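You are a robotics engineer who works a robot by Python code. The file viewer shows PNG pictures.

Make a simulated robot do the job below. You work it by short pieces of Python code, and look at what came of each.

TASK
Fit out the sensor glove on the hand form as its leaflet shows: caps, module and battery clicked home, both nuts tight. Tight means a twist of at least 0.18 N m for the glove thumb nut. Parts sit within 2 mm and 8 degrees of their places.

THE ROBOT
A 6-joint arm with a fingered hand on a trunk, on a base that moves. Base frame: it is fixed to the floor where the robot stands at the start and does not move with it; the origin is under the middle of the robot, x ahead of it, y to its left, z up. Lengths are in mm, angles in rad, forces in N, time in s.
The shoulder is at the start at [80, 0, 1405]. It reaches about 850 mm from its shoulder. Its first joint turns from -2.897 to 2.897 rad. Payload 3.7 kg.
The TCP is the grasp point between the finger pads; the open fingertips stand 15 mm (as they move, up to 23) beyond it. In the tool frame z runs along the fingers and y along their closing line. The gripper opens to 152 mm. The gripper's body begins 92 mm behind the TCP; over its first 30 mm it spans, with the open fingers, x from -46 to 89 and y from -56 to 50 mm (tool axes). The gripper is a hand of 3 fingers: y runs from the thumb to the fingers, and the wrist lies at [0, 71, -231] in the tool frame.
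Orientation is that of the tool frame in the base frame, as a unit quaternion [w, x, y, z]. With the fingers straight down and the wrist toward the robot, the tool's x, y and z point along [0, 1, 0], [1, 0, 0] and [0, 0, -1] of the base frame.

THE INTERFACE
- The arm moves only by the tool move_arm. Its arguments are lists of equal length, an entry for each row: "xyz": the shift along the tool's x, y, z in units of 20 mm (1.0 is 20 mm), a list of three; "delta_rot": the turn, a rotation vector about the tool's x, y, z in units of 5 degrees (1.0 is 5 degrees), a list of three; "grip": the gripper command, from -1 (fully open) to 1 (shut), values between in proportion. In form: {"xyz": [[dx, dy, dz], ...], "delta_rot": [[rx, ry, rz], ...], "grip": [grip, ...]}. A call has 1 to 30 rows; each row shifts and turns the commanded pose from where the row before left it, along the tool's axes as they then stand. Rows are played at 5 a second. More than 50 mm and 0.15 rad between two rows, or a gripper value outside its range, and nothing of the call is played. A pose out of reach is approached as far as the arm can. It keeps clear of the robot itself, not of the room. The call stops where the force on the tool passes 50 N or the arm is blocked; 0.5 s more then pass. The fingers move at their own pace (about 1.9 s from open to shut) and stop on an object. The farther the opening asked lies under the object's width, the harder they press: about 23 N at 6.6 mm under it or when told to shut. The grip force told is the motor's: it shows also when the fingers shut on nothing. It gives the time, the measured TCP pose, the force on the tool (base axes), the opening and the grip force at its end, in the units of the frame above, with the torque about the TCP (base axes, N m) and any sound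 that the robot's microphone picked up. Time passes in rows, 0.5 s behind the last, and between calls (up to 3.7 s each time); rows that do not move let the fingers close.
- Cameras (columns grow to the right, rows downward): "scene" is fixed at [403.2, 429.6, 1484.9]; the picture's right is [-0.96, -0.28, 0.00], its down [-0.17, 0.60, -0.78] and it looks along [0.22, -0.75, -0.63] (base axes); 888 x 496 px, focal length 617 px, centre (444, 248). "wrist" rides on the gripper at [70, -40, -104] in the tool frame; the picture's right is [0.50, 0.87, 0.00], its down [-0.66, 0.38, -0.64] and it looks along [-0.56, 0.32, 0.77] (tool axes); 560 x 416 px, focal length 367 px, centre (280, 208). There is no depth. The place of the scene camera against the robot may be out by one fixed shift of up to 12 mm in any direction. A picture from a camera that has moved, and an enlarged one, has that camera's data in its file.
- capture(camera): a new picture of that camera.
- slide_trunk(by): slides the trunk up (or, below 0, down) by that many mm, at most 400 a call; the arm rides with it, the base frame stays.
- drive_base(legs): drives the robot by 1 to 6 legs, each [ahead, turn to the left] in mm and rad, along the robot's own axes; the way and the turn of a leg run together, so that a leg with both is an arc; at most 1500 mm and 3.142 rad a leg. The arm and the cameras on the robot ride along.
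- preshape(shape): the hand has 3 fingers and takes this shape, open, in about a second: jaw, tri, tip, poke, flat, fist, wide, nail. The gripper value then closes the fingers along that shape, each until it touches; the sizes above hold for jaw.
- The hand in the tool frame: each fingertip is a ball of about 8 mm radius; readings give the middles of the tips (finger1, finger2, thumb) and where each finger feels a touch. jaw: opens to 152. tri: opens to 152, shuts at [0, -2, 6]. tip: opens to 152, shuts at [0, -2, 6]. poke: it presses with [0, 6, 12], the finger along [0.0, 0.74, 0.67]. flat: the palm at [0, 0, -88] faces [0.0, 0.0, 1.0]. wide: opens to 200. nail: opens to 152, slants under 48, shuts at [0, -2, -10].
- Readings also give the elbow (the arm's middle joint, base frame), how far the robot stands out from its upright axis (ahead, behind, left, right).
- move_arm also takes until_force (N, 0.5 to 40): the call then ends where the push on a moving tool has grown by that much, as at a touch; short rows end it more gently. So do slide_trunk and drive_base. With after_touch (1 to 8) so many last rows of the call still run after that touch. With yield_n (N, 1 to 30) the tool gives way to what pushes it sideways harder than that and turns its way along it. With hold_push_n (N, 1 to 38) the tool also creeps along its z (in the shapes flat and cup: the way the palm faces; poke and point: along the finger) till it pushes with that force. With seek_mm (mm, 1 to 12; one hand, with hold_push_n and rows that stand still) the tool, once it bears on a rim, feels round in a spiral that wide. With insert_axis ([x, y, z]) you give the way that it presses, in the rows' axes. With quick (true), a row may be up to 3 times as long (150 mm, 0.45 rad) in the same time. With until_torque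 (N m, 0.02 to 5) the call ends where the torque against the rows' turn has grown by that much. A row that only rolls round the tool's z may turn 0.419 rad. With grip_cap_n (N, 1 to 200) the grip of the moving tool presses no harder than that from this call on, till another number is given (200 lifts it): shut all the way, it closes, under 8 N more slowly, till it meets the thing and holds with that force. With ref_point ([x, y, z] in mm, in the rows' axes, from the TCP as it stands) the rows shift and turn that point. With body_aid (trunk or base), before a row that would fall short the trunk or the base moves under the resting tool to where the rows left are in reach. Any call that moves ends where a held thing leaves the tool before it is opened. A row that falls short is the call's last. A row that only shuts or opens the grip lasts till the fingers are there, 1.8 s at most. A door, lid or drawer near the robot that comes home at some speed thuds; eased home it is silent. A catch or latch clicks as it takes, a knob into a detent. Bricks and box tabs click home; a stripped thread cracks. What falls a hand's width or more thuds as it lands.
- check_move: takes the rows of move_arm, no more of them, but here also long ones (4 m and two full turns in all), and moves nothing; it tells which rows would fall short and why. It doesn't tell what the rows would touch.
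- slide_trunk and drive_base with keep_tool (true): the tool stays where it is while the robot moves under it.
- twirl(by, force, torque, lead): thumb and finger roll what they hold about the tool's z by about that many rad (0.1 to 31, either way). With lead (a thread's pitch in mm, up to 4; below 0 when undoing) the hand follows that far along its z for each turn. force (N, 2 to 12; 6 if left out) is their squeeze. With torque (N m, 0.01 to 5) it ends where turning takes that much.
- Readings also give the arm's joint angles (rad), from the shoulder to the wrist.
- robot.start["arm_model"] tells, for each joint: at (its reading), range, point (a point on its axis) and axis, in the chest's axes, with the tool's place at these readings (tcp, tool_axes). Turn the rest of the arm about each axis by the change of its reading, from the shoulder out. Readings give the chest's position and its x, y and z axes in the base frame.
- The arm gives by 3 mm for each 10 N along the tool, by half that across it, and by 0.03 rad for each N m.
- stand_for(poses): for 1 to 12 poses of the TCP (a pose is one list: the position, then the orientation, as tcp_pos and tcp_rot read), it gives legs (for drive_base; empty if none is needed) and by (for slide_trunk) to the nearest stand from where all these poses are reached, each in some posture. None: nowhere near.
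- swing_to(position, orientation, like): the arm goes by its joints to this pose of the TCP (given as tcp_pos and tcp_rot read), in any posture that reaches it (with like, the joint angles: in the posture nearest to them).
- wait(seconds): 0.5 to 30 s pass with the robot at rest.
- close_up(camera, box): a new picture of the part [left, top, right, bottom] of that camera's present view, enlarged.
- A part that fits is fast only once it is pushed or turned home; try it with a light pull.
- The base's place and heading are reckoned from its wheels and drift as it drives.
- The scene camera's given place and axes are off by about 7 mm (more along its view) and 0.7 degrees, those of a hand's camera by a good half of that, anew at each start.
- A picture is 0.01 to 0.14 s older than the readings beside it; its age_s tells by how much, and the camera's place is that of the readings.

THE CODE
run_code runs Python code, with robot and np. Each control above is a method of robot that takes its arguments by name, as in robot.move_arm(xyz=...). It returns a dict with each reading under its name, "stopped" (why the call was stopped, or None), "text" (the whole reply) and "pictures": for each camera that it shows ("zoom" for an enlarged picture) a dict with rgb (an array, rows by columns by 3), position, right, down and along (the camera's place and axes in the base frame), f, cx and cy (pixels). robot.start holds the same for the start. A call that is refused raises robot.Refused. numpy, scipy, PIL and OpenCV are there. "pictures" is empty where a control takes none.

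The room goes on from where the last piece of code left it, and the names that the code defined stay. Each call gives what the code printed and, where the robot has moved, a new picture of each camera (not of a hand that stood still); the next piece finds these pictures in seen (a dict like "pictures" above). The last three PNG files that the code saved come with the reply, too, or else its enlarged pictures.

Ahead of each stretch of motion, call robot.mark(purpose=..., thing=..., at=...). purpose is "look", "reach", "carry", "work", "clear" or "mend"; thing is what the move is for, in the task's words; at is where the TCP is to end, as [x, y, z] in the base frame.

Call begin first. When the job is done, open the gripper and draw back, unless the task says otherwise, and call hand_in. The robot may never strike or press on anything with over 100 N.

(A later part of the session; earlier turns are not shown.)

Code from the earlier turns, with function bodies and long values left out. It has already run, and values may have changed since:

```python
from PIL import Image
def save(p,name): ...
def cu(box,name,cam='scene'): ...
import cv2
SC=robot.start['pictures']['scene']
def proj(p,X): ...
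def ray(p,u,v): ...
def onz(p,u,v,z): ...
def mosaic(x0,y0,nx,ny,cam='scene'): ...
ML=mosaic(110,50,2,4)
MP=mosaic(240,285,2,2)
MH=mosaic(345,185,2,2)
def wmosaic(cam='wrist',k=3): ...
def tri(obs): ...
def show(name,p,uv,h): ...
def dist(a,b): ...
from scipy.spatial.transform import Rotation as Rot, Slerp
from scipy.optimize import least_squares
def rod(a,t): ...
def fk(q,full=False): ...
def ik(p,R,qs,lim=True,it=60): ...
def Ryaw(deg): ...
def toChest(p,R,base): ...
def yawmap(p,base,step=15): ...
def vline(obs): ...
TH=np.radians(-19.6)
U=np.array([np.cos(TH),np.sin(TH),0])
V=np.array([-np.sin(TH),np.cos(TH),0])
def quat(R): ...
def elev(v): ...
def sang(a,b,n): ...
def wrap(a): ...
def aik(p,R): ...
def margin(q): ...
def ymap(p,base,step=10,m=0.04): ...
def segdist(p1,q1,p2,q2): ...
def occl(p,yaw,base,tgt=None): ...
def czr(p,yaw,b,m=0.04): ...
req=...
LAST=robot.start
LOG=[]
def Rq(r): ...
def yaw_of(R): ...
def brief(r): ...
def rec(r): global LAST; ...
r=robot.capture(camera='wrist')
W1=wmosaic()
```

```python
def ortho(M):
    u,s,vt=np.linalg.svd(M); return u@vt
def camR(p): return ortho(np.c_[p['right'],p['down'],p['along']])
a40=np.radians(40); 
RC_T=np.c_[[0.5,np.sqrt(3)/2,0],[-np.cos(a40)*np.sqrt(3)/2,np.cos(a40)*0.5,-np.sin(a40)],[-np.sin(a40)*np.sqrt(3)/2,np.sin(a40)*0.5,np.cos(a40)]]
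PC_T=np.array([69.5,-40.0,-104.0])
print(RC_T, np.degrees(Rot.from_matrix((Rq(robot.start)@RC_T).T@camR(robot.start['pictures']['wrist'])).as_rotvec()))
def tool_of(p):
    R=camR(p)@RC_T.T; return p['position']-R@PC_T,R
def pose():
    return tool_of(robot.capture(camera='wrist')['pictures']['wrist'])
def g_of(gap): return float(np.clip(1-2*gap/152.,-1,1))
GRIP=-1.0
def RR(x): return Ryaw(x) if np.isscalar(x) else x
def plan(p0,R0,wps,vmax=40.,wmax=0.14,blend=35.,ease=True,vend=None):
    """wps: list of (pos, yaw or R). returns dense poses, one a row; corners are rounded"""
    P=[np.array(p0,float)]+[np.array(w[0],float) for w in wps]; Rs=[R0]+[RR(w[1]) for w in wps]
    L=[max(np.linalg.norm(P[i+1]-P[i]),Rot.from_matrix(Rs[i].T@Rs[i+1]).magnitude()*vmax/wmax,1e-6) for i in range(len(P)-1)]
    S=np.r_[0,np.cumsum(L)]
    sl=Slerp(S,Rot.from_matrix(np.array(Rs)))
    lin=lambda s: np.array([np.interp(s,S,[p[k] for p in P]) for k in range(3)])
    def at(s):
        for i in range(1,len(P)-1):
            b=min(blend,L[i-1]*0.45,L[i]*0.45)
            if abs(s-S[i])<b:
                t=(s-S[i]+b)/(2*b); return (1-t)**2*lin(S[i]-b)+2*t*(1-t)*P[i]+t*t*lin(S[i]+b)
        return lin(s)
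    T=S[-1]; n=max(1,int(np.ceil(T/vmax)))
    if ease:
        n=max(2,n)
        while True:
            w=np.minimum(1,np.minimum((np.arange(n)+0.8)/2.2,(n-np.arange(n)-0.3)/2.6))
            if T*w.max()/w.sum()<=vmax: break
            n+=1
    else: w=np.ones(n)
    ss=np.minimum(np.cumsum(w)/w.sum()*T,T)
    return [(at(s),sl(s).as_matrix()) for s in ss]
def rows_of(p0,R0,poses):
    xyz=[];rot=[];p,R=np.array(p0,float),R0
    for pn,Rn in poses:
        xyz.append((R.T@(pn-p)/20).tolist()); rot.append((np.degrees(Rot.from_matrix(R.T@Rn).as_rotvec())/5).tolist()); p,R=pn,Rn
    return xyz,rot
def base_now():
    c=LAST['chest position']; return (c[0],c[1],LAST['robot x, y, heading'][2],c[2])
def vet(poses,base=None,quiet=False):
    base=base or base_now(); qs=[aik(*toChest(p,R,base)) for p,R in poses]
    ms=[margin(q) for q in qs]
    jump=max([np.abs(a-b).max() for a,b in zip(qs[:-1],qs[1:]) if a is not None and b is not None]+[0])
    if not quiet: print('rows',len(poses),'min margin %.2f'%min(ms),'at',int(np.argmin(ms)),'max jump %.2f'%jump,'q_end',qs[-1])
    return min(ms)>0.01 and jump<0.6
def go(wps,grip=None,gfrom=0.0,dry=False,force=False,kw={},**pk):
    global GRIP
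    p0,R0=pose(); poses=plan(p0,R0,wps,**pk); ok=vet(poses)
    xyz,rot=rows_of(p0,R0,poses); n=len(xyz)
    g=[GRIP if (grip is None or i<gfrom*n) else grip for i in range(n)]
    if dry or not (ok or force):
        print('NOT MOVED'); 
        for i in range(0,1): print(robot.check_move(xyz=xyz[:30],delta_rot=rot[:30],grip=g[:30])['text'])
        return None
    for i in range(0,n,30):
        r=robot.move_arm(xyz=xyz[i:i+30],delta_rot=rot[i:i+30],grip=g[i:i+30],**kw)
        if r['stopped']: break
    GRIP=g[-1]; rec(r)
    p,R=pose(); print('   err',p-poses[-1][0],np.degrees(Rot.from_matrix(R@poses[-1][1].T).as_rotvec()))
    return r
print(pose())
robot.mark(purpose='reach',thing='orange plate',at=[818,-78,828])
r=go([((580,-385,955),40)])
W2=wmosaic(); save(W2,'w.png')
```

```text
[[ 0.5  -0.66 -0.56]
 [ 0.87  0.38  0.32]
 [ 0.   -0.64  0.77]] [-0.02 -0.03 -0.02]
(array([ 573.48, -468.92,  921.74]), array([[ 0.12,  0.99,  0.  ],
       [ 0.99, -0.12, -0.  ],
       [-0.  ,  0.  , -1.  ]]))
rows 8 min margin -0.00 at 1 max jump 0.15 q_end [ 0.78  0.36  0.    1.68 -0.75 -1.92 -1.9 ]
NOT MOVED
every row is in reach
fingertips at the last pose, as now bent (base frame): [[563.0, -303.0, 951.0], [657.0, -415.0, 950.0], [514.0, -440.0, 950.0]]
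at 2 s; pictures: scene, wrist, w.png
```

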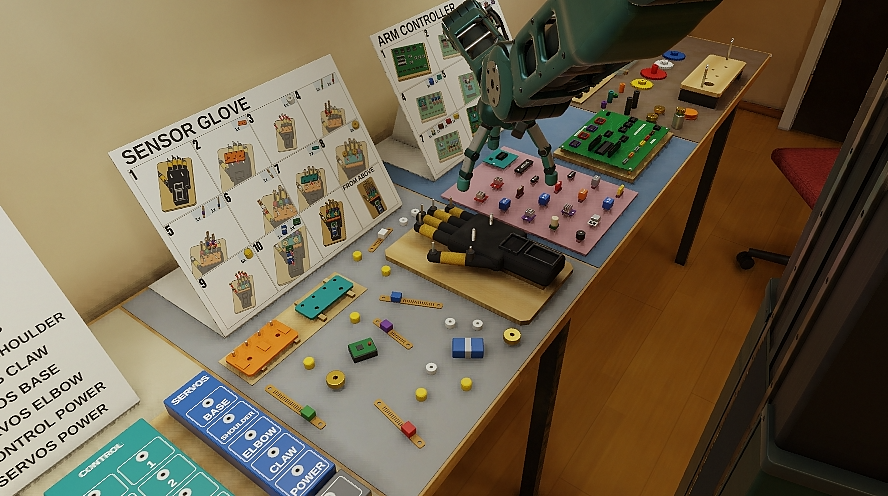

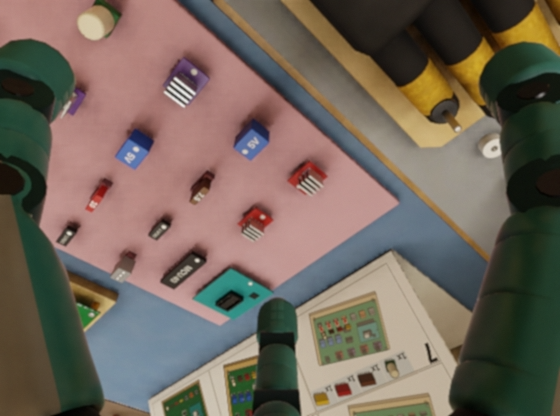

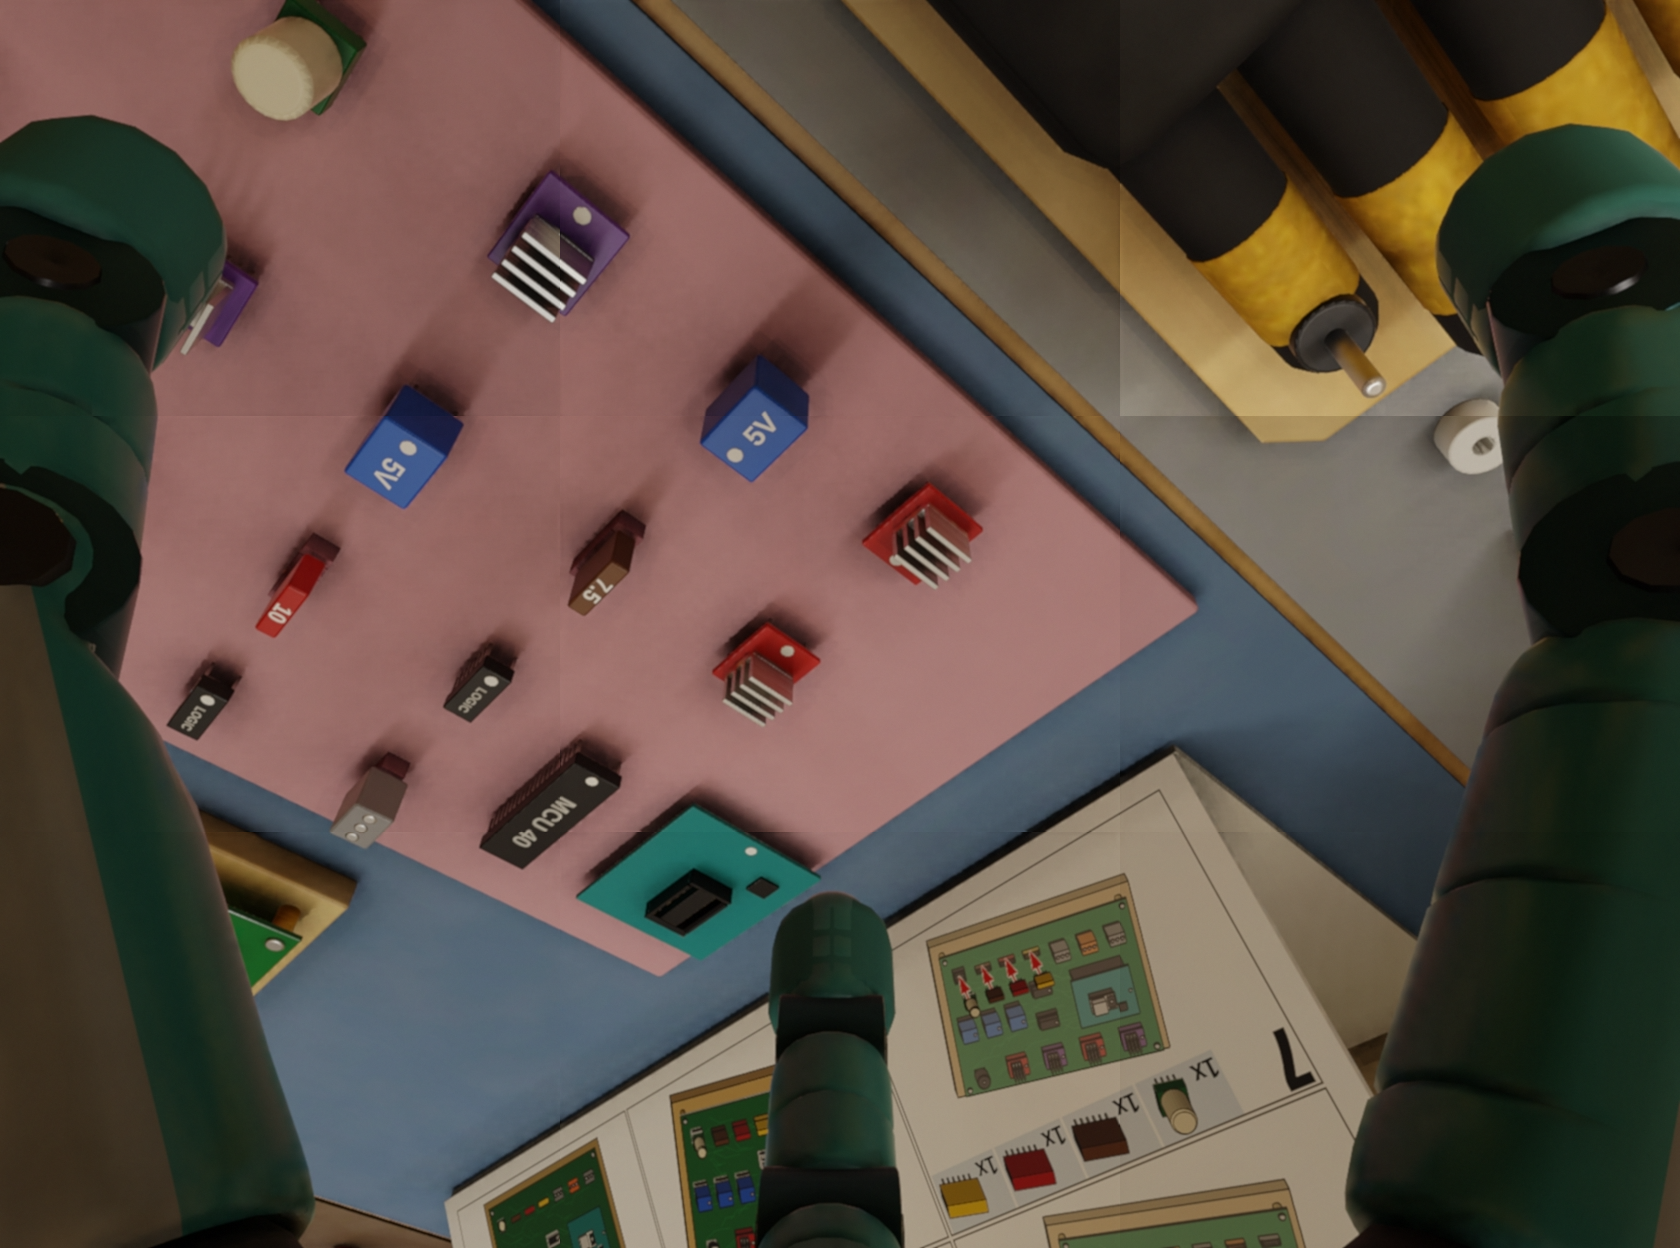

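```python
print(Rot.from_matrix(Rq(robot.start).T@camR(robot.start['pictures']['wrist'])).as_matrix().round(4))
r=go([((580,-385,955),50)],force=True)
W2=wmosaic(); save(W2,'w.png')
print(r['text'])
print(tool_of(r['pictures']['wrist'])[0],pose()[0])
```

```text
[[ 0.5  -0.66 -0.56]
 [ 0.87  0.38  0.32]
 [ 0.   -0.64  0.77]]
rows 9 min margin 0.01 at 1 max jump 0.15 q_end [ 0.78  0.33  0.    1.73 -0.71 -1.82 -2.03]
t 4.5 p [577.6, -384.5, 953.8] yaw 50.12 tilt [-0.11  0.04] F [0.4, -0.4, 0.0] M [0.01, 0.0, 0.05] gap 151.5 ff 0.0 stop None
   > joints allow a turn about the tool's z of: [0.349, -1.047]
   err [-2.75  0.27 -1.14] [-0.23  0.07  0.09]
time: 4.5
tcp_pos: [577.6, -384.5, 953.8]
tcp_rot: [-0.001, 0.341, 0.94, 0.0]
force: [0.4, -0.4, 0.0]
moment: [0.01, 0.0, 0.05]
finger_gap: 151.5
finger_force: 0.0
shape: jaw
fingertips: [[72.9, 42.1, 6.2], [-73.1, 42.4, 6.2], [0.2, -84.3, 5.8]]
joint angles: [0.775, 0.325, 0.0, 1.735, -0.712, -1.822, -2.033]
elbow: [468.3, -135.8, 1093.1]
joints allow a turn about the tool's z of: [0.349, -1.047]
trunk travel left (down, up): [-765.0, 75.0]
robot x, y, heading: [295.2, -16.7, -0.113]
stands out: [418.0, 268.0, 304.0, 416.0]
chest position: [299.1, -18.7, 1404.8]
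chest axes: [[0.9934, -0.115, 0.0], [0.115, 0.9934, 0.0], [0.0, 0.0, 1.0]]
Traceback (most recent call last):
  File "code16", line 5, in <module>
    print(tool_of(r['pictures']['wrist'])[0],pose()[0])
                  ~~~~~~~~~~~~~^^^^^^^^^
KeyError: 'wrist'
at 5 s; pictures: scene, wrist, w.png
```

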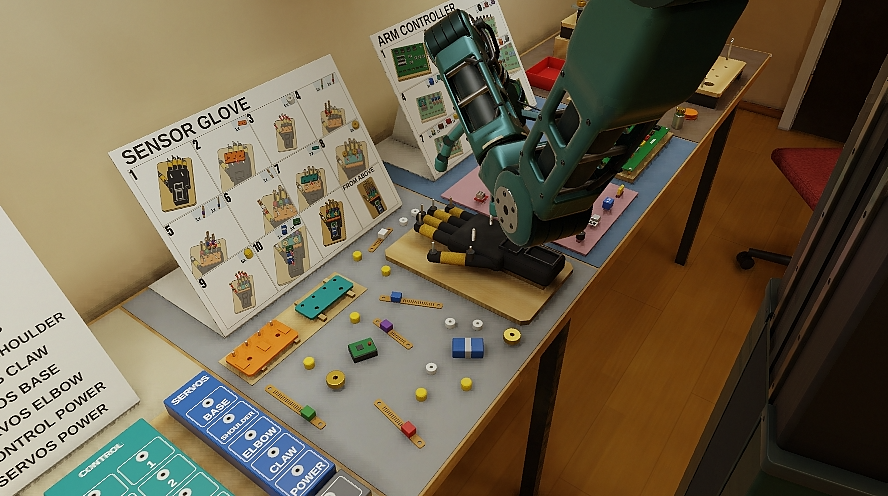

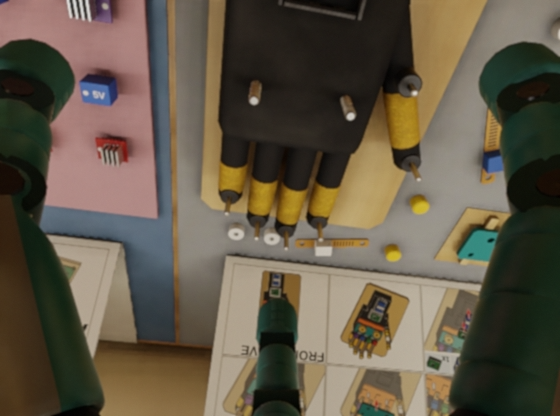

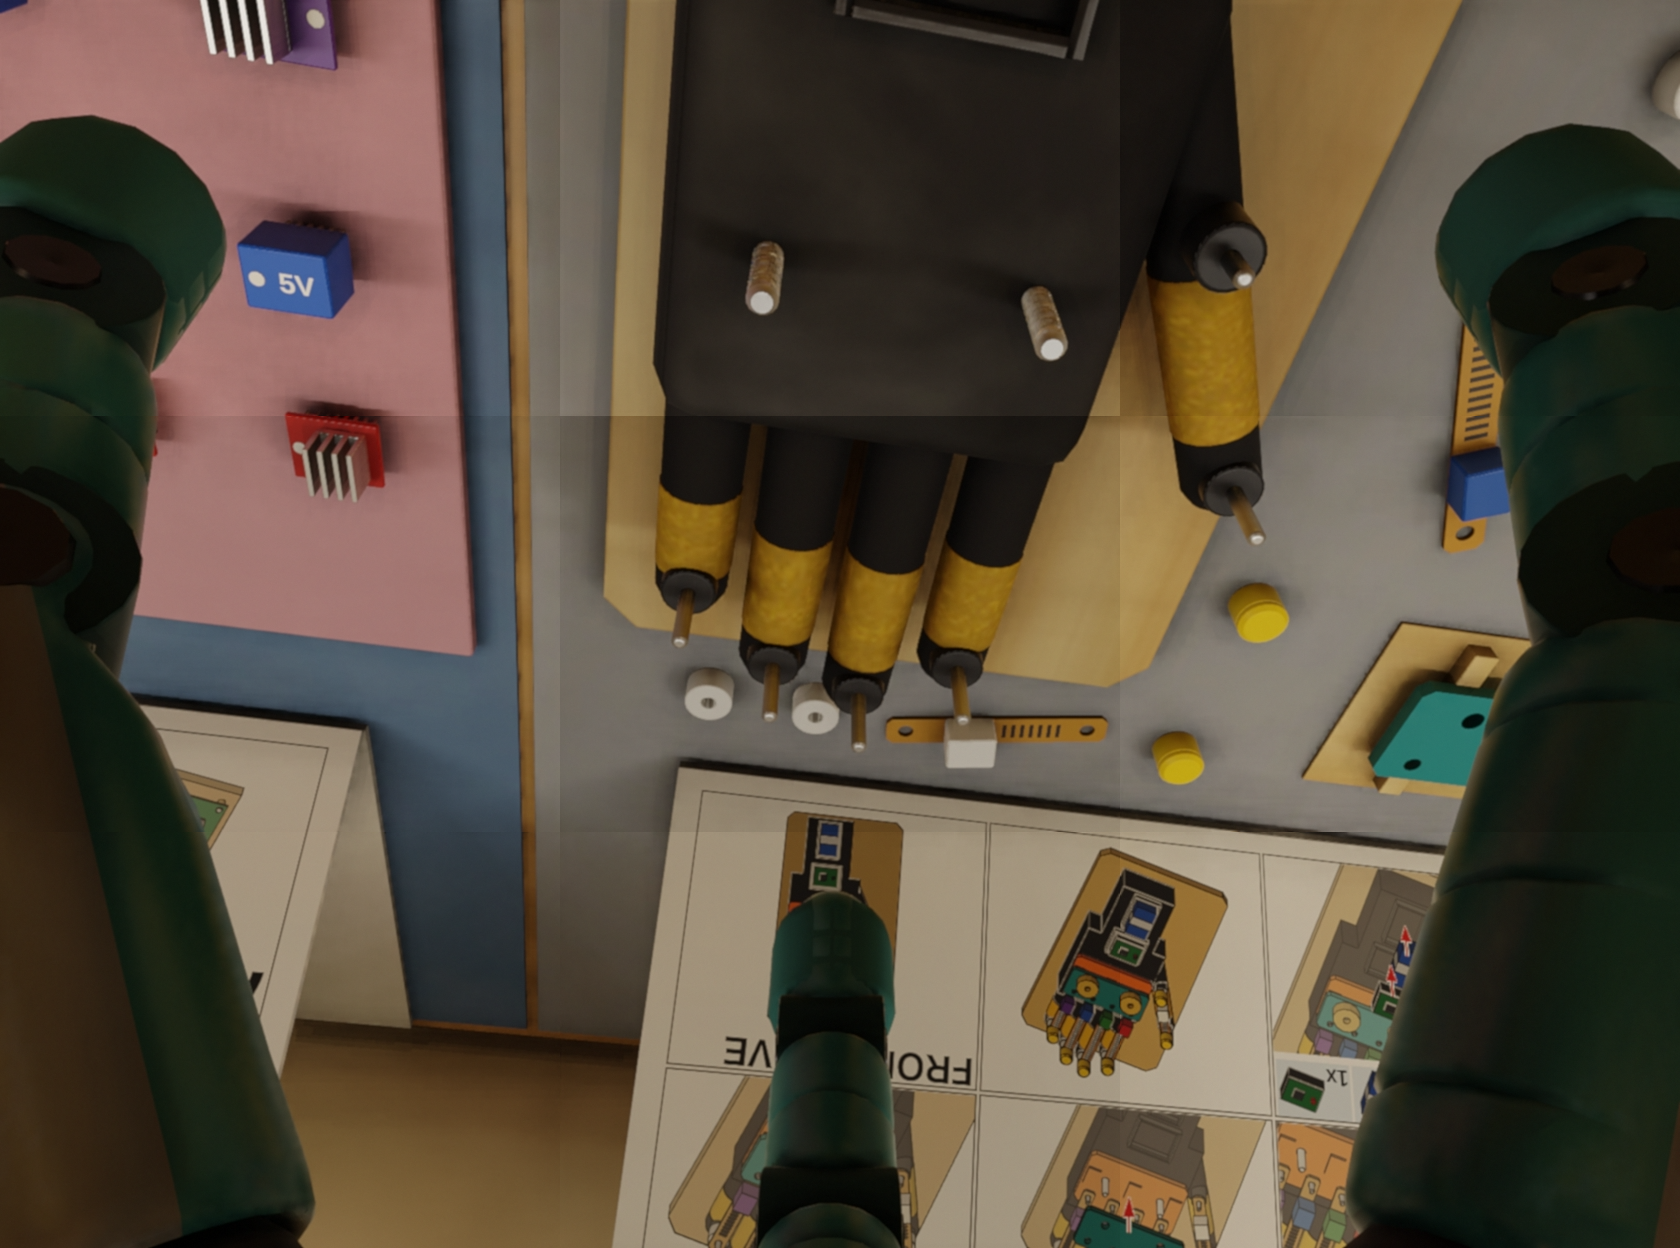

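```python
r=go([((645,-275,950),70)])
W3=wmosaic(); save(W3,'w.png')
```

```text
rows 6 min margin 0.15 at 5 max jump 0.08 q_end [ 0.44  0.19  0.    1.92 -0.71 -1.85 -2.08]
t 6.2 p [643.3, -274.8, 952.6] yaw 69.96 tilt [0.27 0.19] F [0.2, -0.5, -0.1] M [-0.01, 0.01, 0.0] gap 151.5 ff 0.0 stop None
   > joints allow a turn about the tool's z of: [0.175, -1.047]
   err [-0.06 -0.79  5.12] [ 0.21 -0.19 -0.  ]
at 6 s; pictures: scene, wrist, w.png
```

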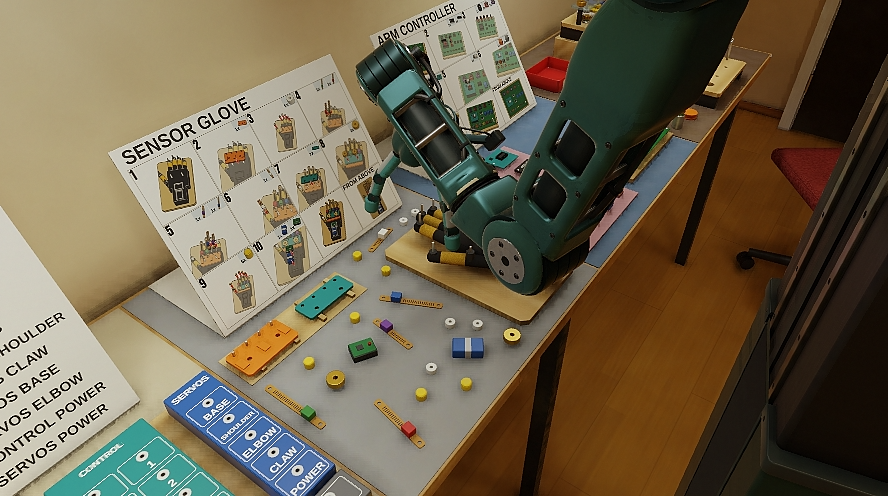

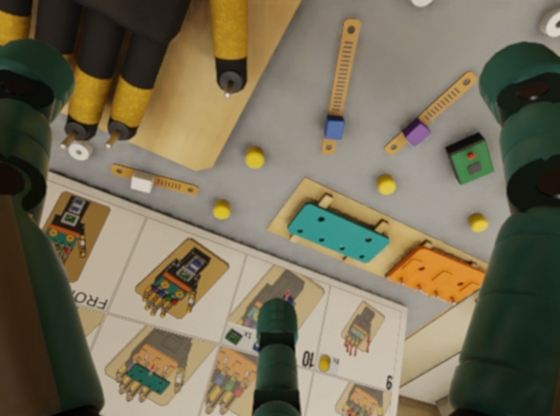

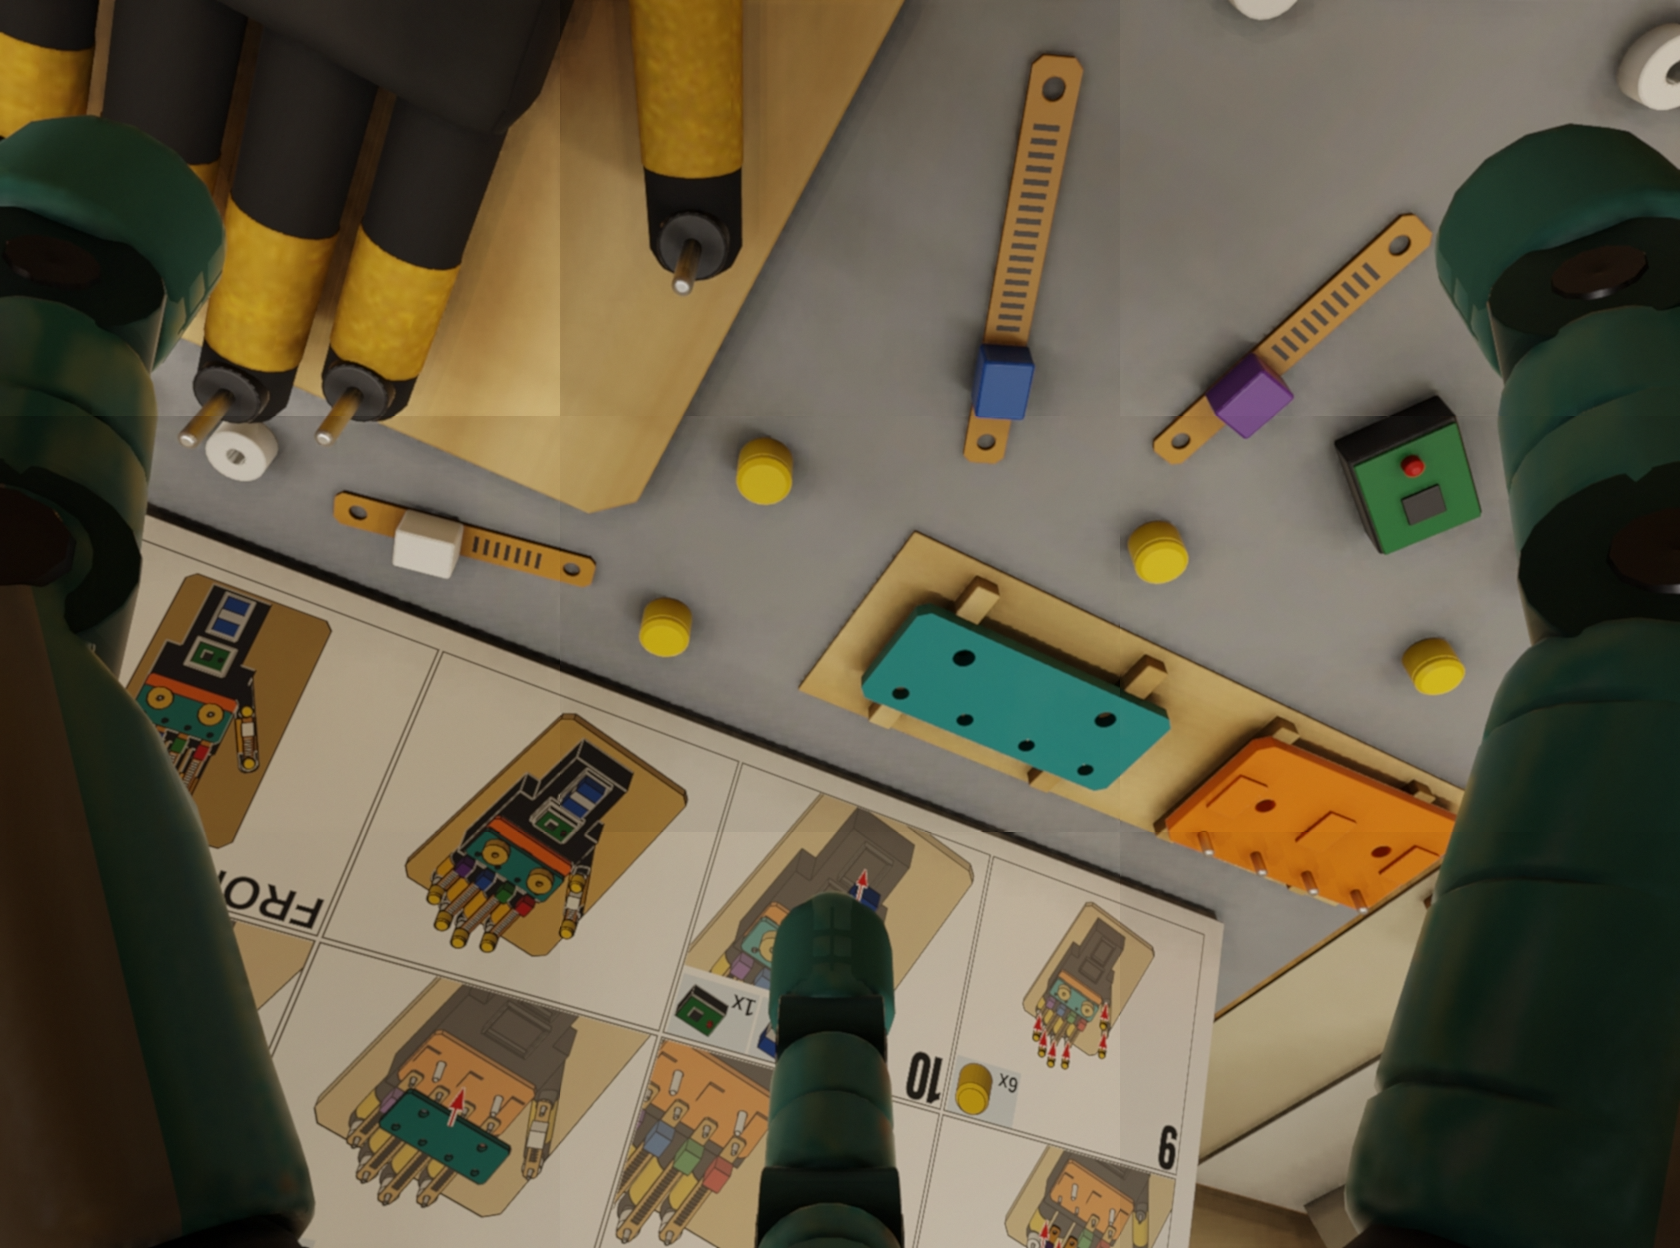

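```python
print(LAST['text'])
print(W3['position'],seen['wrist']['position'])
for i in range(3):
    p=robot.capture(camera='wrist')['pictures']['wrist']; print(p['position'],tool_of(p)[0],p['age_s'])
print(W2['position'],tool_of(W2)[0])
for r in LOG:
    q=np.array(r['joint angles']); p,R=fk(q); Rz=rod([0,0,1],-0.1153); print(Rz@p+r['chest position'],r['tcp_pos'])
```

```text
time: 6.2
tcp_pos: [643.3, -274.8, 952.6]
tcp_rot: [0.002, 0.174, 0.985, 0.002]
force: [0.2, -0.5, -0.1]
moment: [-0.01, 0.01, 0.0]
finger_gap: 151.5
finger_force: 0.0
shape: jaw
fingertips: [[72.9, 42.1, 6.2], [-73.1, 42.4, 6.2], [0.2, -84.3, 5.8]]
joint angles: [0.447, 0.197, 0.0, 1.923, -0.71, -1.861, -2.086]
elbow: [463.6, -80.4, 1075.9]
joints allow a turn about the tool's z of: [0.175, -1.047]
trunk travel left (down, up): [-765.0, 75.0]
robot x, y, heading: [295.2, -16.7, -0.113]
stands out: [465.0, 268.0, 304.0, 310.0]
chest position: [299.1, -18.7, 1404.8]
chest axes: [[0.9934, -0.115, 0.0001], [0.115, 0.9934, 0.0001], [-0.0001, -0.0001, 1.0]]
[ 565.6 -290.  1058.8] [ 565.6 -290.  1058.8]
[ 565.6 -290.  1058.8] [ 644.94 -275.79  955.12] 0.024
[ 565.6 -290.  1058.8] [ 644.94 -275.79  955.12] 0.024
[ 565.6 -290.  1058.8] [ 644.94 -275.79  955.12] 0.024
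[ 498.4 -370.4 1057.9] [ 577.25 -384.73  953.86]
[ 573.93 -468.99  922.3 ] [572.2, -470.6, 920.8]
[ 578.21 -385.62  954.38] [577.6, -384.5, 953.8]
[ 644.75 -275.85  952.89] [643.3, -274.8, 952.6]
at 6 s; pictures: none, as the robot has not moved
```

```python
from scipy import ndimage as ndi
def blob(p,uv,rad,core=2):
    """centre of the blob that has the colour found at uv"""
    im=np.asarray(p['rgb']).astype(float); u,v=int(uv[0]),int(uv[1]); R=int(rad*1.8+3)
    l,t=max(0,u-R),max(0,v-R); c=im[t:v+R+1,l:u+R+1]; c=ndi.gaussian_filter(c,(0.7,0.7,0))
    yy,xx=np.mgrid[:c.shape[0],:c.shape[1]]; rr=np.hypot(xx+l+.5-uv[0],yy+t+.5-uv[1])
    bg=np.median(c[(rr>rad*1.35)&(rr<rad*1.7+2)],0); d=np.linalg.norm(c-bg,axis=2)
    lev=np.percentile(d[rr<rad*0.8],60); m=ndi.binary_fill_holes((d>lev*0.5)&(rr<rad*1.5))
    lab,n=ndi.label(m); 
    if n==0: return np.array(uv,float)
    k=np.argmax([((lab==i+1)&(rr<rad)).sum() for i in range(n)])+1; m=lab==k
    hull=cv2.convexHull(np.c_[xx[m],yy[m]].astype(np.float32)); M=cv2.moments(hull)
    if M['m00']<1: return np.array(uv,float)
    return np.array([M['m10']/M['m00']+l+.5,M['m01']/M['m00']+t+.5])
VIEWS={'ML':ML,'MH':MH,'MP':MP,'W2':W2,'W3':W3,'W1':W1}
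OBS={}
def add(view,d,rad=None):
    for k,uv in d.items():
        uv2=blob(VIEWS[view],uv,rad) if rad else np.array(uv,float)
        if np.linalg.norm(uv2-uv)>3: print('far',view,k,uv,uv2); uv2=np.array(uv,float)
        OBS[(view,k)]=uv2
add('MH',dict(sA=(772,266),sB=(879,172),pI=(449,172),pM=(461,117),pR=(530,86),pL=(635,72),pT=(528,344),pB=(754,371)))
add('MH',dict(sp1=(422,156),sp2=(350,210),wN=(264,269),wF=(161,384),bN=(231,677),bF=(561,722),uN=(194,820),uF=(378,960)),9)
add('MH',dict(d_p2=(1088,201),d_b3=(970,86),d_b2=(1188,74)),5)
add('ML',dict(tA=(1240,1547),tB=(1386,1431),t1=(1154,1532),t2=(1221,1480),t3=(1286,1429),t4=(1349,1380),oA=(838,1851),oB=(1006,1711)),12)
add('ML',dict(l0=(1730,920),l1=(1519,1074),l2=(1280,1252),l3=(1010,1449),l4=(707,1676),m0=(1610,674),m1=(1385,815),m2=(1133,982),m3=(846,1168)))
add('W2',dict(sA=(1051,348),sB=(762,301),pI=(962,718),pM=(859,746),pR=(769,715),pL=(679,641),pT=(1256,538),pB=(1243,278),l0=(702,790),l1=(988,824),l2=(1261,855),m0=(667,1066),m1=(980,1092),m2=(1275,1122)))
add('W2',dict(sp1=(708,702),sp2=(815,717),wN=(905,731),wF=(1087,730),bN=(1464,533),tB=(1473,720),t4=(1412,764),d_p2=(315,18),d_b3=(256,279)),8)
add('W3',dict(pI=(324,437),pM=(188,438),pT=(682,285),l1=(440,651),l2=(740,763),l3=(990,855),l4=(1204,933),m1=(319,939),m2=(659,1033),m3=(943,1112)))
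add('W3',dict(sp2=(235,457),wN=(358,512),wF=(571,568),bN=(986,442),bF=(1053,88),uN=(1180,440),uF=(1400,244),tB=(963,657),tA=(1105,719),t4=(900,693),t3=(964,719),t2=(1026,745),t1=(1085,769),oB=(1265,805),oA=(1381,851)),10)
add('W1',dict(d_p2=(582,215),d_b3=(735,455),d_b2=(408,448),sp1=(1483,443)),9); add('W1',dict(pL=(1374,385)))
CAL={'s':np.zeros(6),'w':np.zeros(6)}; VERR={}; LM={}
def is_scene(p): return np.linalg.norm(p['position']-SC['position'])<1
def fix(p,ve=None,cal=None):
    cal=cal or CAL; c=cal['s'] if is_scene(p) else cal['w']
    R=camR(p); pos=p['position']+R@c[:3]; R2=R@Rot.from_rotvec(c[3:]).as_matrix()
    if ve is not None:
        t,_=tool_of(p); dR=Rot.from_rotvec(ve[3:]).as_matrix(); pos=t+dR@(pos-t)+ve[:3]; R2=dR@R2
    q=dict(p); q['position']=pos; q['right'],q['down'],q['along']=R2.T; return q
EXTRA=[]
def ba(vs=(0.5,0.0015),verbose=True,loose={'W1':4}):
    names=sorted({k for (_,k) in OBS if sum(1 for (v,kk) in OBS if kk==k)>=2})
    wv=[v for v in VIEWS if not is_scene(VIEWS[v]) and any(vv==v for vv,_ in OBS)]
    X0=[LM[k] if k in LM else tri([(VIEWS[v],uv) for (v,kk),uv in OBS.items() if kk==k])[0] for k in names]
    ni={k:i for i,k in enumerate(names)}
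    byv={v:([ni[k] for (vv,k) in OBS if vv==v and k in ni],np.array([uv for (vv,k),uv in OBS.items() if vv==v and k in ni])) for v in VIEWS}
    byv={v:b for v,b in byv.items() if b[0]}
    def un(x): return {'s':x[:6],'w':x[6:12]},{v:x[12+6*i:18+6*i] for i,v in enumerate(wv)},x[12+6*len(wv):].reshape(-1,3)
    def res(x,split=False):
        cal,ve,X=un(x); out=[];o={}
        for v,(ii,uv) in byv.items():
            p=fix(VIEWS[v],ve.get(v),cal); e=(proj(p,X[ii])-uv); o[v]=e
            out.append(e.ravel()/(0.8*(1 if is_scene(p) else max(1,p['f']/1100))))
        if split: return o
        out+=[cal['s'][:3]/10,cal['s'][3:]/0.012,cal['w'][:3]/3,cal['w'][3:]/0.006]
        for v in wv: s=loose.get(v,1); out+=[ve[v][:3]/vs[0]/s,ve[v][3:]/vs[1]/s]
        for f in EXTRA: out.append(np.atleast_1d(f({k:X[i] for k,i in ni.items()},cal,ve)))
        return np.concatenate(out)
    x0=np.r_[CAL['s'],CAL['w'],np.concatenate([VERR.get(v,np.zeros(6)) for v in wv]),np.ravel(X0)]
    s=least_squares(res,x0,x_scale='jac',loss='soft_l1',f_scale=2.5,max_nfev=40)
    cal,ve,X=un(s.x); CAL.update(cal); VERR.update(ve); LM.update({k:X[i] for k,i in ni.items()})
    C=np.linalg.inv(s.jac.T@s.jac); sd=np.sqrt(np.diag(C))
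    if verbose:
        print('scene',cal['s'][:3],np.degrees(cal['s'][3:]),'+-',sd[:3]); print('wrist',cal['w'][:3],np.degrees(cal['w'][3:]),'+-',sd[6:9],np.degrees(sd[9:12]))
        for v,e in res(s.x,True).items():
            n=np.linalg.norm(e,axis=1); print(v,'rms %.2f'%np.sqrt((n**2).mean()),'worst',names[byv[v][0][n.argmax()]],'%.1f'%n.max(),*((ve[v][:3],np.degrees(ve[v][3:])) if v in ve else ()))
    return s
ba()
for k,X in LM.items(): print(k,X,end='; ')
```

```text
scene [-13.6    7.1   -3.94] [-0.35 -0.19 -0.02] +- [4.76 4.91 6.55]
wrist [ 0.68 -2.14 -2.21] [0.04 0.23 0.05] +- [1.49 2.3  2.61] [0.21 0.23 0.23]
ML rms 1.54 worst m2 3.2
MH rms 0.64 worst pM 1.5
W2 rms 0.50 worst m2 1.8 [0.08 0.08 0.66] [ 0.04 -0.01 -0.  ]
W3 rms 0.42 worst m2 1.6 [-0.13 -0.12 -0.62] [-0.02 -0.03  0.  ]
W1 rms 0.16 worst sp1 0.3 [ 0.33  0.18 -0.27] [0.31 0.15 0.08]
bF [ 619.77 -229.92  796.1 ]; bN [ 709.3  -221.43  796.37]; d_b2 [ 505.98 -541.61  819.12]; d_b3 [ 571.04 -514.75  819.99]; d_p2 [ 526.44 -483.35  806.4 ]; l0 [ 769.73 -464.55  805.56]; l1 [ 803.23 -369.3   806.46]; l2 [ 837.31 -273.32  806.57]; l3 [ 870.79 -177.83  806.75]; l4 [903.5  -82.18 807.16]; m0 [ 810.61 -478.77  882.29]; m1 [ 843.8  -383.43  882.71]; m2 [ 877.29 -288.17  883.57]; m3 [ 911.03 -191.79  883.61]; oA [842.44 -39.75 808.94]; oB [826.08 -91.64 808.64]; pB [ 589.41 -309.25  860.31]; pI [ 695.42 -372.38  860.37]; pL [ 657.85 -435.96  860.52]; pM [ 700.21 -399.55  860.9 ]; pR [ 685.7  -420.16  860.49]; pT [ 650.3  -302.91  860.7 ]; sA [ 593.75 -346.03  867.55]; sB [ 575.64 -397.4   867.27]; sp1 [ 732.29 -453.24  802.87]; sp2 [ 744.37 -420.17  803.15]; t1 [ 819.35 -158.89  808.44]; t2 [ 811.36 -181.7   808.33]; t3 [ 803.3  -204.51  808.2 ]; t4 [ 795.62 -227.45  807.71]; tA [ 795.44 -160.02  808.33];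 tB [ 777.64 -211.44  807.68]; uF [ 638.87 -136.97  796.69]; uN [ 699.64 -169.07  796.85]; wF [ 772.96 -332.14  796.4 ]; wN [ 763.44 -392.85  795.69];
at 6 s; pictures: none, as the robot has not moved
```

```python
robot.mark(purpose='reach',thing='orange plate',at=[832,-65,815])
r=go([((735,-150,915),88)])
W4=wmosaic(); save(W4,'w.png'); print(tool_of(W4)[0])
```

```text
rows 6 min margin 0.14 at 0 max jump 0.10 q_end [ 0.03  0.22  0.    1.74 -0.72 -1.8  -1.91]
t 7.8 p [736.7, -150.4, 910.7] yaw 87.82 tilt [-0.24 -0.34] F [-0.2, -0.9, 0.2] M [-0.04, -0.01, -0.02] gap 151.5 ff 0.2 stop None
   > joints allow a turn about the tool's z of: [0.349, -1.047]
   err [ 0.98 -1.85 -4.5 ] [-0.3   0.25 -0.13]
[ 735.98 -151.85  910.5 ]
at 8 s; pictures: scene, wrist, w.png
```

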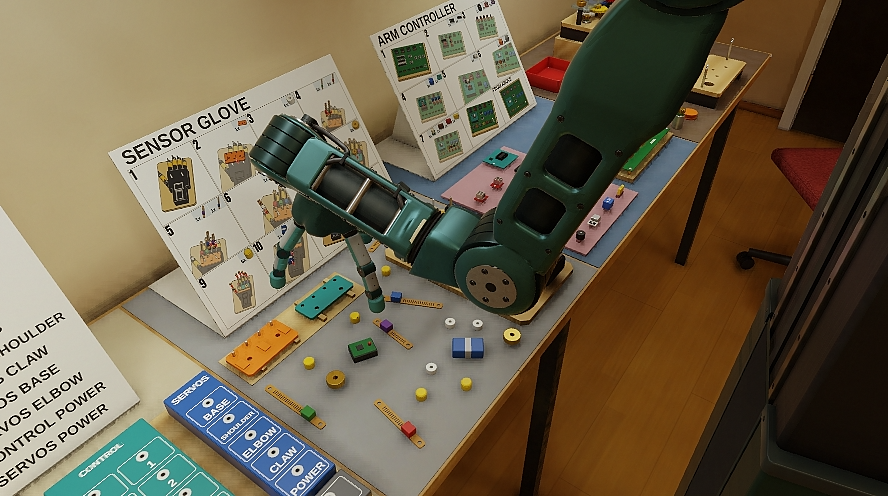

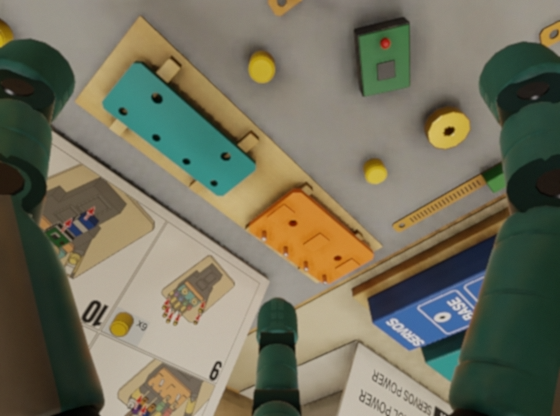

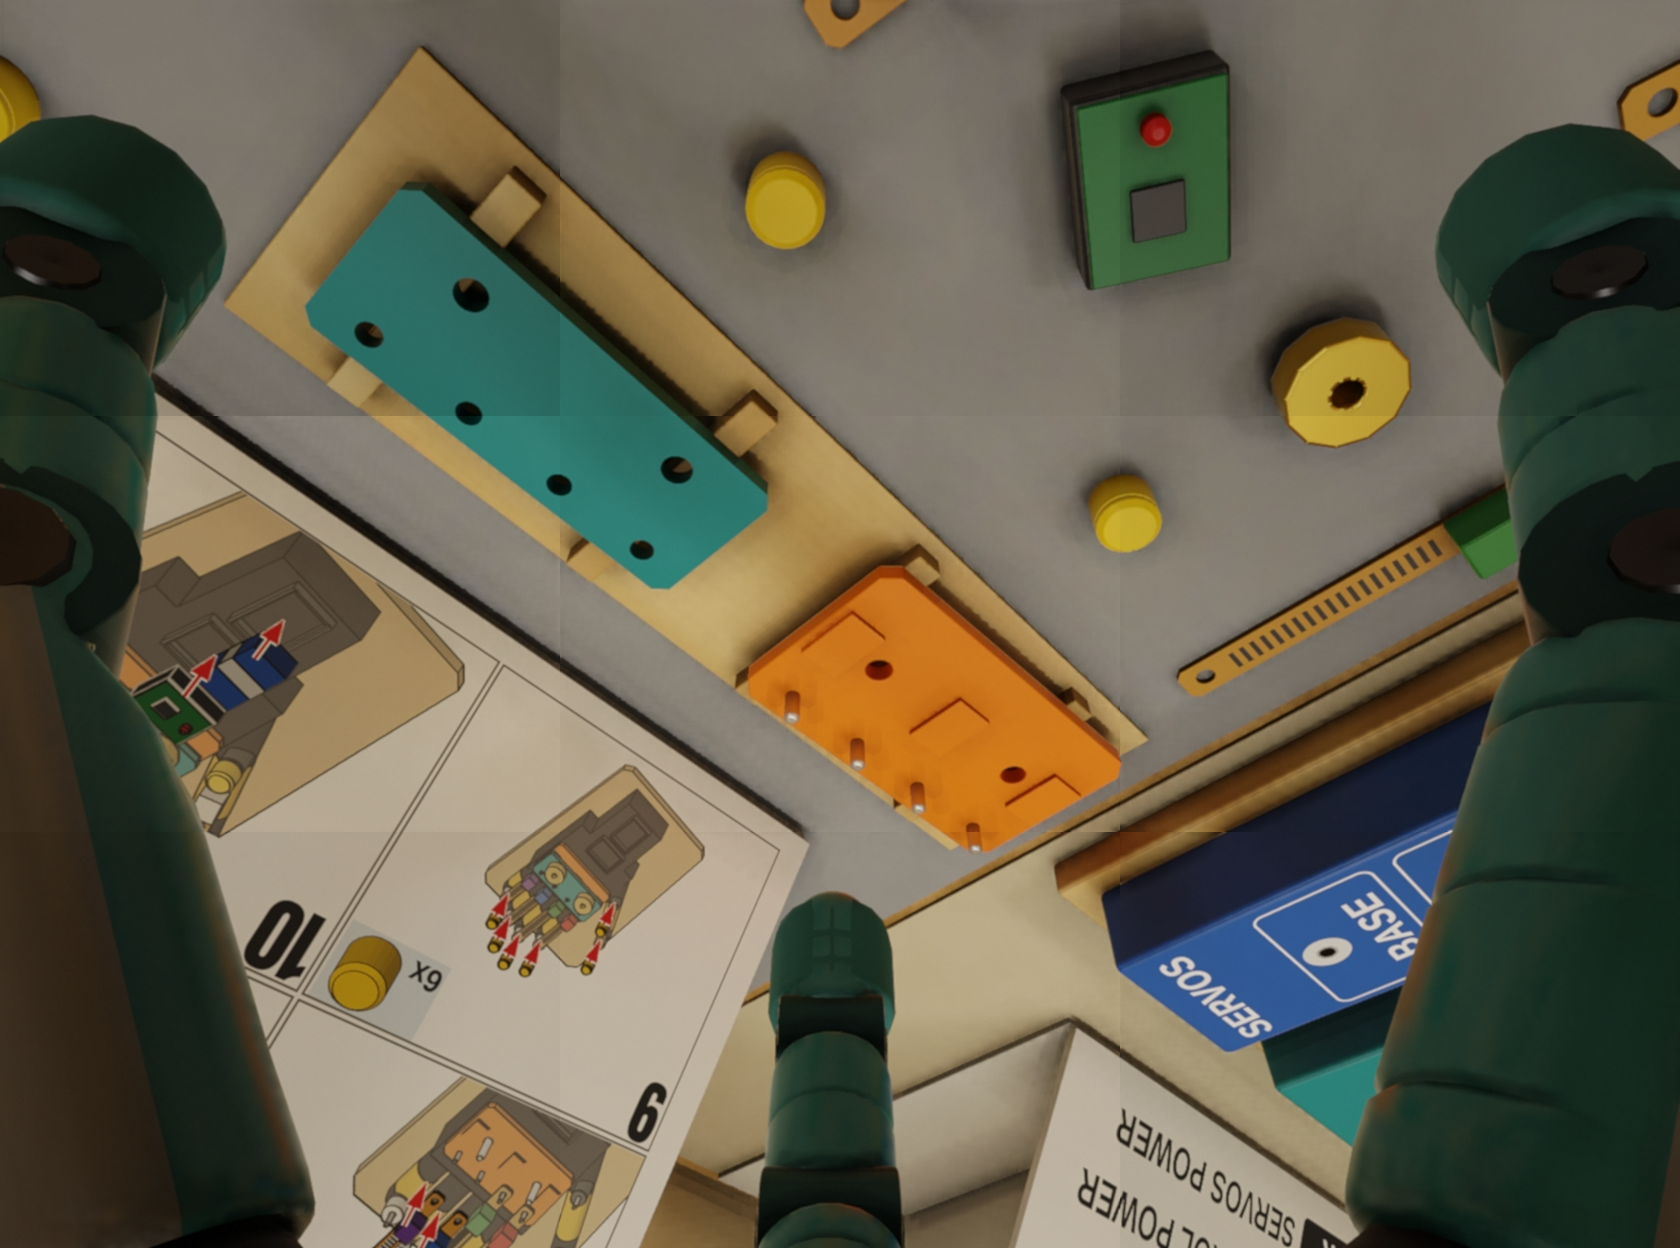

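```python
VIEWS['W4']=W4
add('W4',dict(tB=(471,294),tA=(677,469),t4=(368,334),t3=(468,413),t2=(559,484),t1=(641,549),oB=(878,669),oA=(1013,774)),14)
add('W4',dict(gF=(1205,676),rF=(1661,102)),11)
add('W4',dict(l3=(501,663),l4=(779,850),m3=(298,995),o4=(792,719),o3=(857,764),o2=(918,807),o1=(975,847),bc1=(420,47),bc2=(225,303),bc3=(1148,740)))
add('W4',dict(n1=(1347,393)),18)
add('W3',dict(bc1=(915,532),bc2=(799,687)))
add('ML',dict(o1=(738,1810),o2=(817,1747),o3=(892,1686),o4=(965,1627),bc1=(1545,1436),bc2=(1351,1331)))
add('MP',dict(gF=(180,622),gN=(482,834),rF=(835,710),rN=(1078,946)),11); add('MP',dict(n1=(572,554),n2=(1633,297)),15); add('MP',dict(bc3=(75,600)))
def level(keys,s=0.15):
    def f(X,cal,ve):
        z=np.array([X[k][2] for k in keys if k in X]); return (z-z.mean())/s
    return f
EXTRA[:]=[level(['bF','bN','uF','uN','wF','wN','gF','rF'],0.25),level(['pI','pM','pR','pL','pT','pB'],0.3),level(['sA','sB'],0.3),level(['tA','tB','t1','t2','t3','t4','oA','oB'],0.25),level(['sp1','sp2'],0.3),level(['l0','l1','l2','l3','l4'],0.5)]
ba()
for k,X in LM.items(): print(k,X,end='; ')
def FV(v): return fix(VIEWS[v],VERR.get(v))
print()
def uvz(X,o): return np.array([(X-o)@U,(X-o)@V,X[2]])
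zt=LM['tA'][2]
ot=(LM['tA']+LM['tB'])/2; oo=(LM['oA']+LM['oB'])/2
print('teal',[uvz(onz(FV('W4'),*uv,zt),ot) for uv in [(402,188),(425,193),(767,493),(767,511),(668,589),(651,589),(308,322),(306,304)]])
print('orange',[uvz(onz(FV('W4'),*uv,zt),oo) for uv in [(877,577),(902,577),(1120,763),(1119,778),(992,851),(749,695),(750,678)]])
print('orange pins',[uvz(LM[k],oo) for k in ('o1','o2','o3','o4','oA','oB')]); print('teal holes',[uvz(LM[k],ot) for k in ('t1','t2','t3','t4','tA','tB')])
print('batten teal',[uvz(onz(FV('W4'),*uv,zt-6),ot) for uv in [(508,174),(543,203),(328,383),(358,404),(748,399),(776,424),(566,564),(589,582)]])
print('batten orange',[uvz(onz(FV('W4'),*uv,zt-6),oo) for uv in [(920,555),(941,573),(737,690),(1073,697),(1090,712)]])
os_=(LM['sA']+LM['sB'])/2
print('form',{k:uvz(LM[k],os_) for k in ('sA','sB','pI','pM','pR','pL','pT','pB')})
```

```text
scene [-13.21   8.27   1.89] [-0.22 -0.11 -0.31] +- [3.39 3.51 4.25]
wrist [ 0.35 -1.75 -2.67] [ 0.23  0.14 -0.17] +- [1.46 2.23 2.58] [0.14 0.16 0.18]
ML rms 1.59 worst m2 3.3
MH rms 0.65 worst wN 2.0
MP rms 1.01 worst bc3 1.9
W2 rms 0.52 worst m2 1.9 [0.23 0.13 0.62] [ 0.03 -0.01 -0.  ]
W3 rms 0.50 worst m2 1.7 [-0.71 -0.17 -1.46] [-0.02  0.01  0.  ]
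W1 rms 0.11 worst sp1 0.2 [ 0.48 -0.49  0.2 ] [0.14 0.12 0.09]
W4 rms 0.26 worst l4 0.6 [0.34 0.05 0.42] [-0.   -0.01  0.01]
bF [ 617.95 -231.66  797.22]; bN [ 706.82 -223.03  797.22]; d_b2 [ 505.47 -541.4   821.78]; d_b3 [ 570.05 -514.73  822.15]; d_p2 [ 525.6  -483.63  808.76]; l0 [ 767.48 -464.53  806.83]; l1 [ 800.91 -369.84  807.01]; l2 [ 834.35 -274.29  806.91]; l3 [ 867.37 -179.04  806.63]; l4 [899.92 -84.27 806.77]; m0 [ 808.47 -478.36  882.99]; m1 [ 841.31 -383.48  882.97]; m2 [ 874.35 -288.7   883.4 ]; m3 [ 907.5  -192.98  883.  ]; oA [838.96 -42.28 808.3 ]; oB [822.71 -93.83 808.3 ]; pB [ 588.06 -310.31  861.52]; pI [ 693.53 -372.79  861.45]; pL [ 656.59 -436.27  861.55]; pM [ 698.67 -399.95  861.62]; pR [ 684.11 -420.41  861.55]; pT [ 648.66 -303.85  861.54]; sA [ 592.53 -346.83  868.72]; sB [ 574.6  -397.94  868.71]; sp1 [ 730.14 -453.31  804.34]; sp2 [ 742.24 -420.49  804.34]; t1 [ 816.25 -160.61  808.32]; t2 [ 808.32 -183.29  808.32]; t3 [ 800.36 -206.01  808.33]; t4 [ 792.56 -228.8   808.26]; tA [ 792.47 -161.84  808.33]; tB [ 774.7  -212.92  808.24]; uF [ 636.78 -139.22  797.24]; uN [ 697.28 -170.98  797.25]; wF [ 770.45 -332.93  797.24]; wN [ 760.79 -393.19  797.18]; bc1 [ 739.36 -235.51  796.85]; bc2 [ 806.74 -259.06  796.52]; bc3 [818.23  -9.28 797.4 ]; gF [791.98 -10.48 797.24]; n1 [709.37 -45.64 807.95]; o1 [862.28 -40.83 816.18]; o2 [855.06 -63.77 816.4 ]; o3 [847.94 -86.56 816.53]; o4 [ 840.68 -109.17  817.16]; rF [640.09 -30.06 797.22]; 
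teal [array([ -7.55, -47.94, 808.33]), array([ -9.93, -44.56, 808.33]), array([-10.71,  44.56, 808.33]), array([ -7.34,  47.96, 808.33]), array([ 25.76,  47.9 , 808.33]), array([ 28.77,  45.18, 808.33]), array([ 28.84, -45.69, 808.33]), array([ 25.75, -47.95, 808.33])]
orange [array([-17.96, -49.62, 808.33]), array([-22.33, -45.65, 808.33]), array([-25.35,  42.61, 808.33]), array([-21.84,  47.49, 808.33]), array([ 23.22,  49.06, 808.33]), array([ 31.55, -43.09, 808.33]), array([ 27.15, -47.08, 808.33])]
orange pins [array([ 20.49,  36.19, 816.18]), array([ 21.38,  12.16, 816.4 ]), array([ 22.32, -11.69, 816.53]), array([ 23.07, -35.43, 817.16]), array([ -0.99,  27.  , 808.3 ]), array([  0.99, -27.  , 808.3 ])]
teal holes [array([ 21.79,  36.18, 808.32]), array([ 21.93,  12.15, 808.32]), array([ 22.05, -11.92, 808.33]), array([ 22.34, -36.01, 808.26]), array([ -0.2 ,  27.04, 808.33]), array([  0.2 , -27.04, 808.24])]
batten teal [array([-21.52, -36.12, 802.33]), array([-22.1 , -28.32, 802.33]), array([ 42.15, -35.57, 802.33]), array([ 41.78, -28.5 , 802.33]), array([-21.54,  27.35, 802.33]), array([-21.76,  35.74, 802.33]), array([ 42.3 ,  28.89, 802.33]), array([ 42.44,  36.11, 802.33])]
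batten orange [array([-27.03, -44.17, 802.33]), array([-27.37, -36.62, 802.33]), array([ 36.92, -42.8 , 802.33]), array([-27.47,  18.92, 802.33]), array([-27.69,  26.57, 802.33])]
form {'sA': array([ -0.13,  27.08, 868.72]), 'sB': array([  0.13, -27.08, 868.71]), 'pI': array([103.73,  36.51, 861.45]), 'pM': array([117.69,  12.64, 861.62]), 'pR': array([110.84, -11.51, 861.55]), 'pL': array([ 90.23, -35.68, 861.55]), 'pT': array([ 38.33,  86.4 , 861.54]), 'pB': array([-16.59,  59.98, 861.52])}
at 8 s; pictures: none, as the robot has not moved
```

```python
def zoom_at(X,cam='scene',k=6,ve=None):
    base=robot.capture(camera=cam)['pictures'][cam]; Hh,Ww=base['rgb'].shape[:2]
    u,v=proj(fix(base,ve),X); w,h=Ww/k,Hh/k
    l=float(np.clip(u-w/2,0,Ww-w)); t=float(np.clip(v-h/2,0,Hh-h))
    return robot.close_up(camera=cam,box=[l,t,l+w,t+h])['pictures']['zoom']
def draw(p,pts,col=(0,255,255),r=None,img=None,ve=None):
    img=np.ascontiguousarray(p['rgb']).copy() if img is None else img; q=fix(p,ve)
    for X in np.atleast_2d(pts):
        u,v=proj(q,X)-0.5; rad=2 if r is None else r*q['f']/((X-q['position'])@q['along'])
        cv2.circle(img,(int(u*16),int(v*16)),int(rad*16),col,1,cv2.LINE_AA,4)
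    return img
def bright(img,g=0.65): return (255*(img/255.)**g).astype(np.uint8)
p,R=pose(); tips=np.array(LAST['fingertips'])@R.T+p
z=zoom_at(tips[:2].mean(0)+[0,0,25],k=5)
img=draw(z,tips,r=8,img=bright(np.asarray(z['rgb'])))
Image.fromarray(img).save('a.png')
w=robot.capture(camera='wrist')['pictures']['wrist']
Image.fromarray(cv2.resize(draw(W4,tips,r=8,img=bright(W4['rgb'])),None,fx=.5,fy=.5,interpolation=cv2.INTER_AREA)).save('b.png')
```

```text
at 8 s; pictures: a.png, b.png
```

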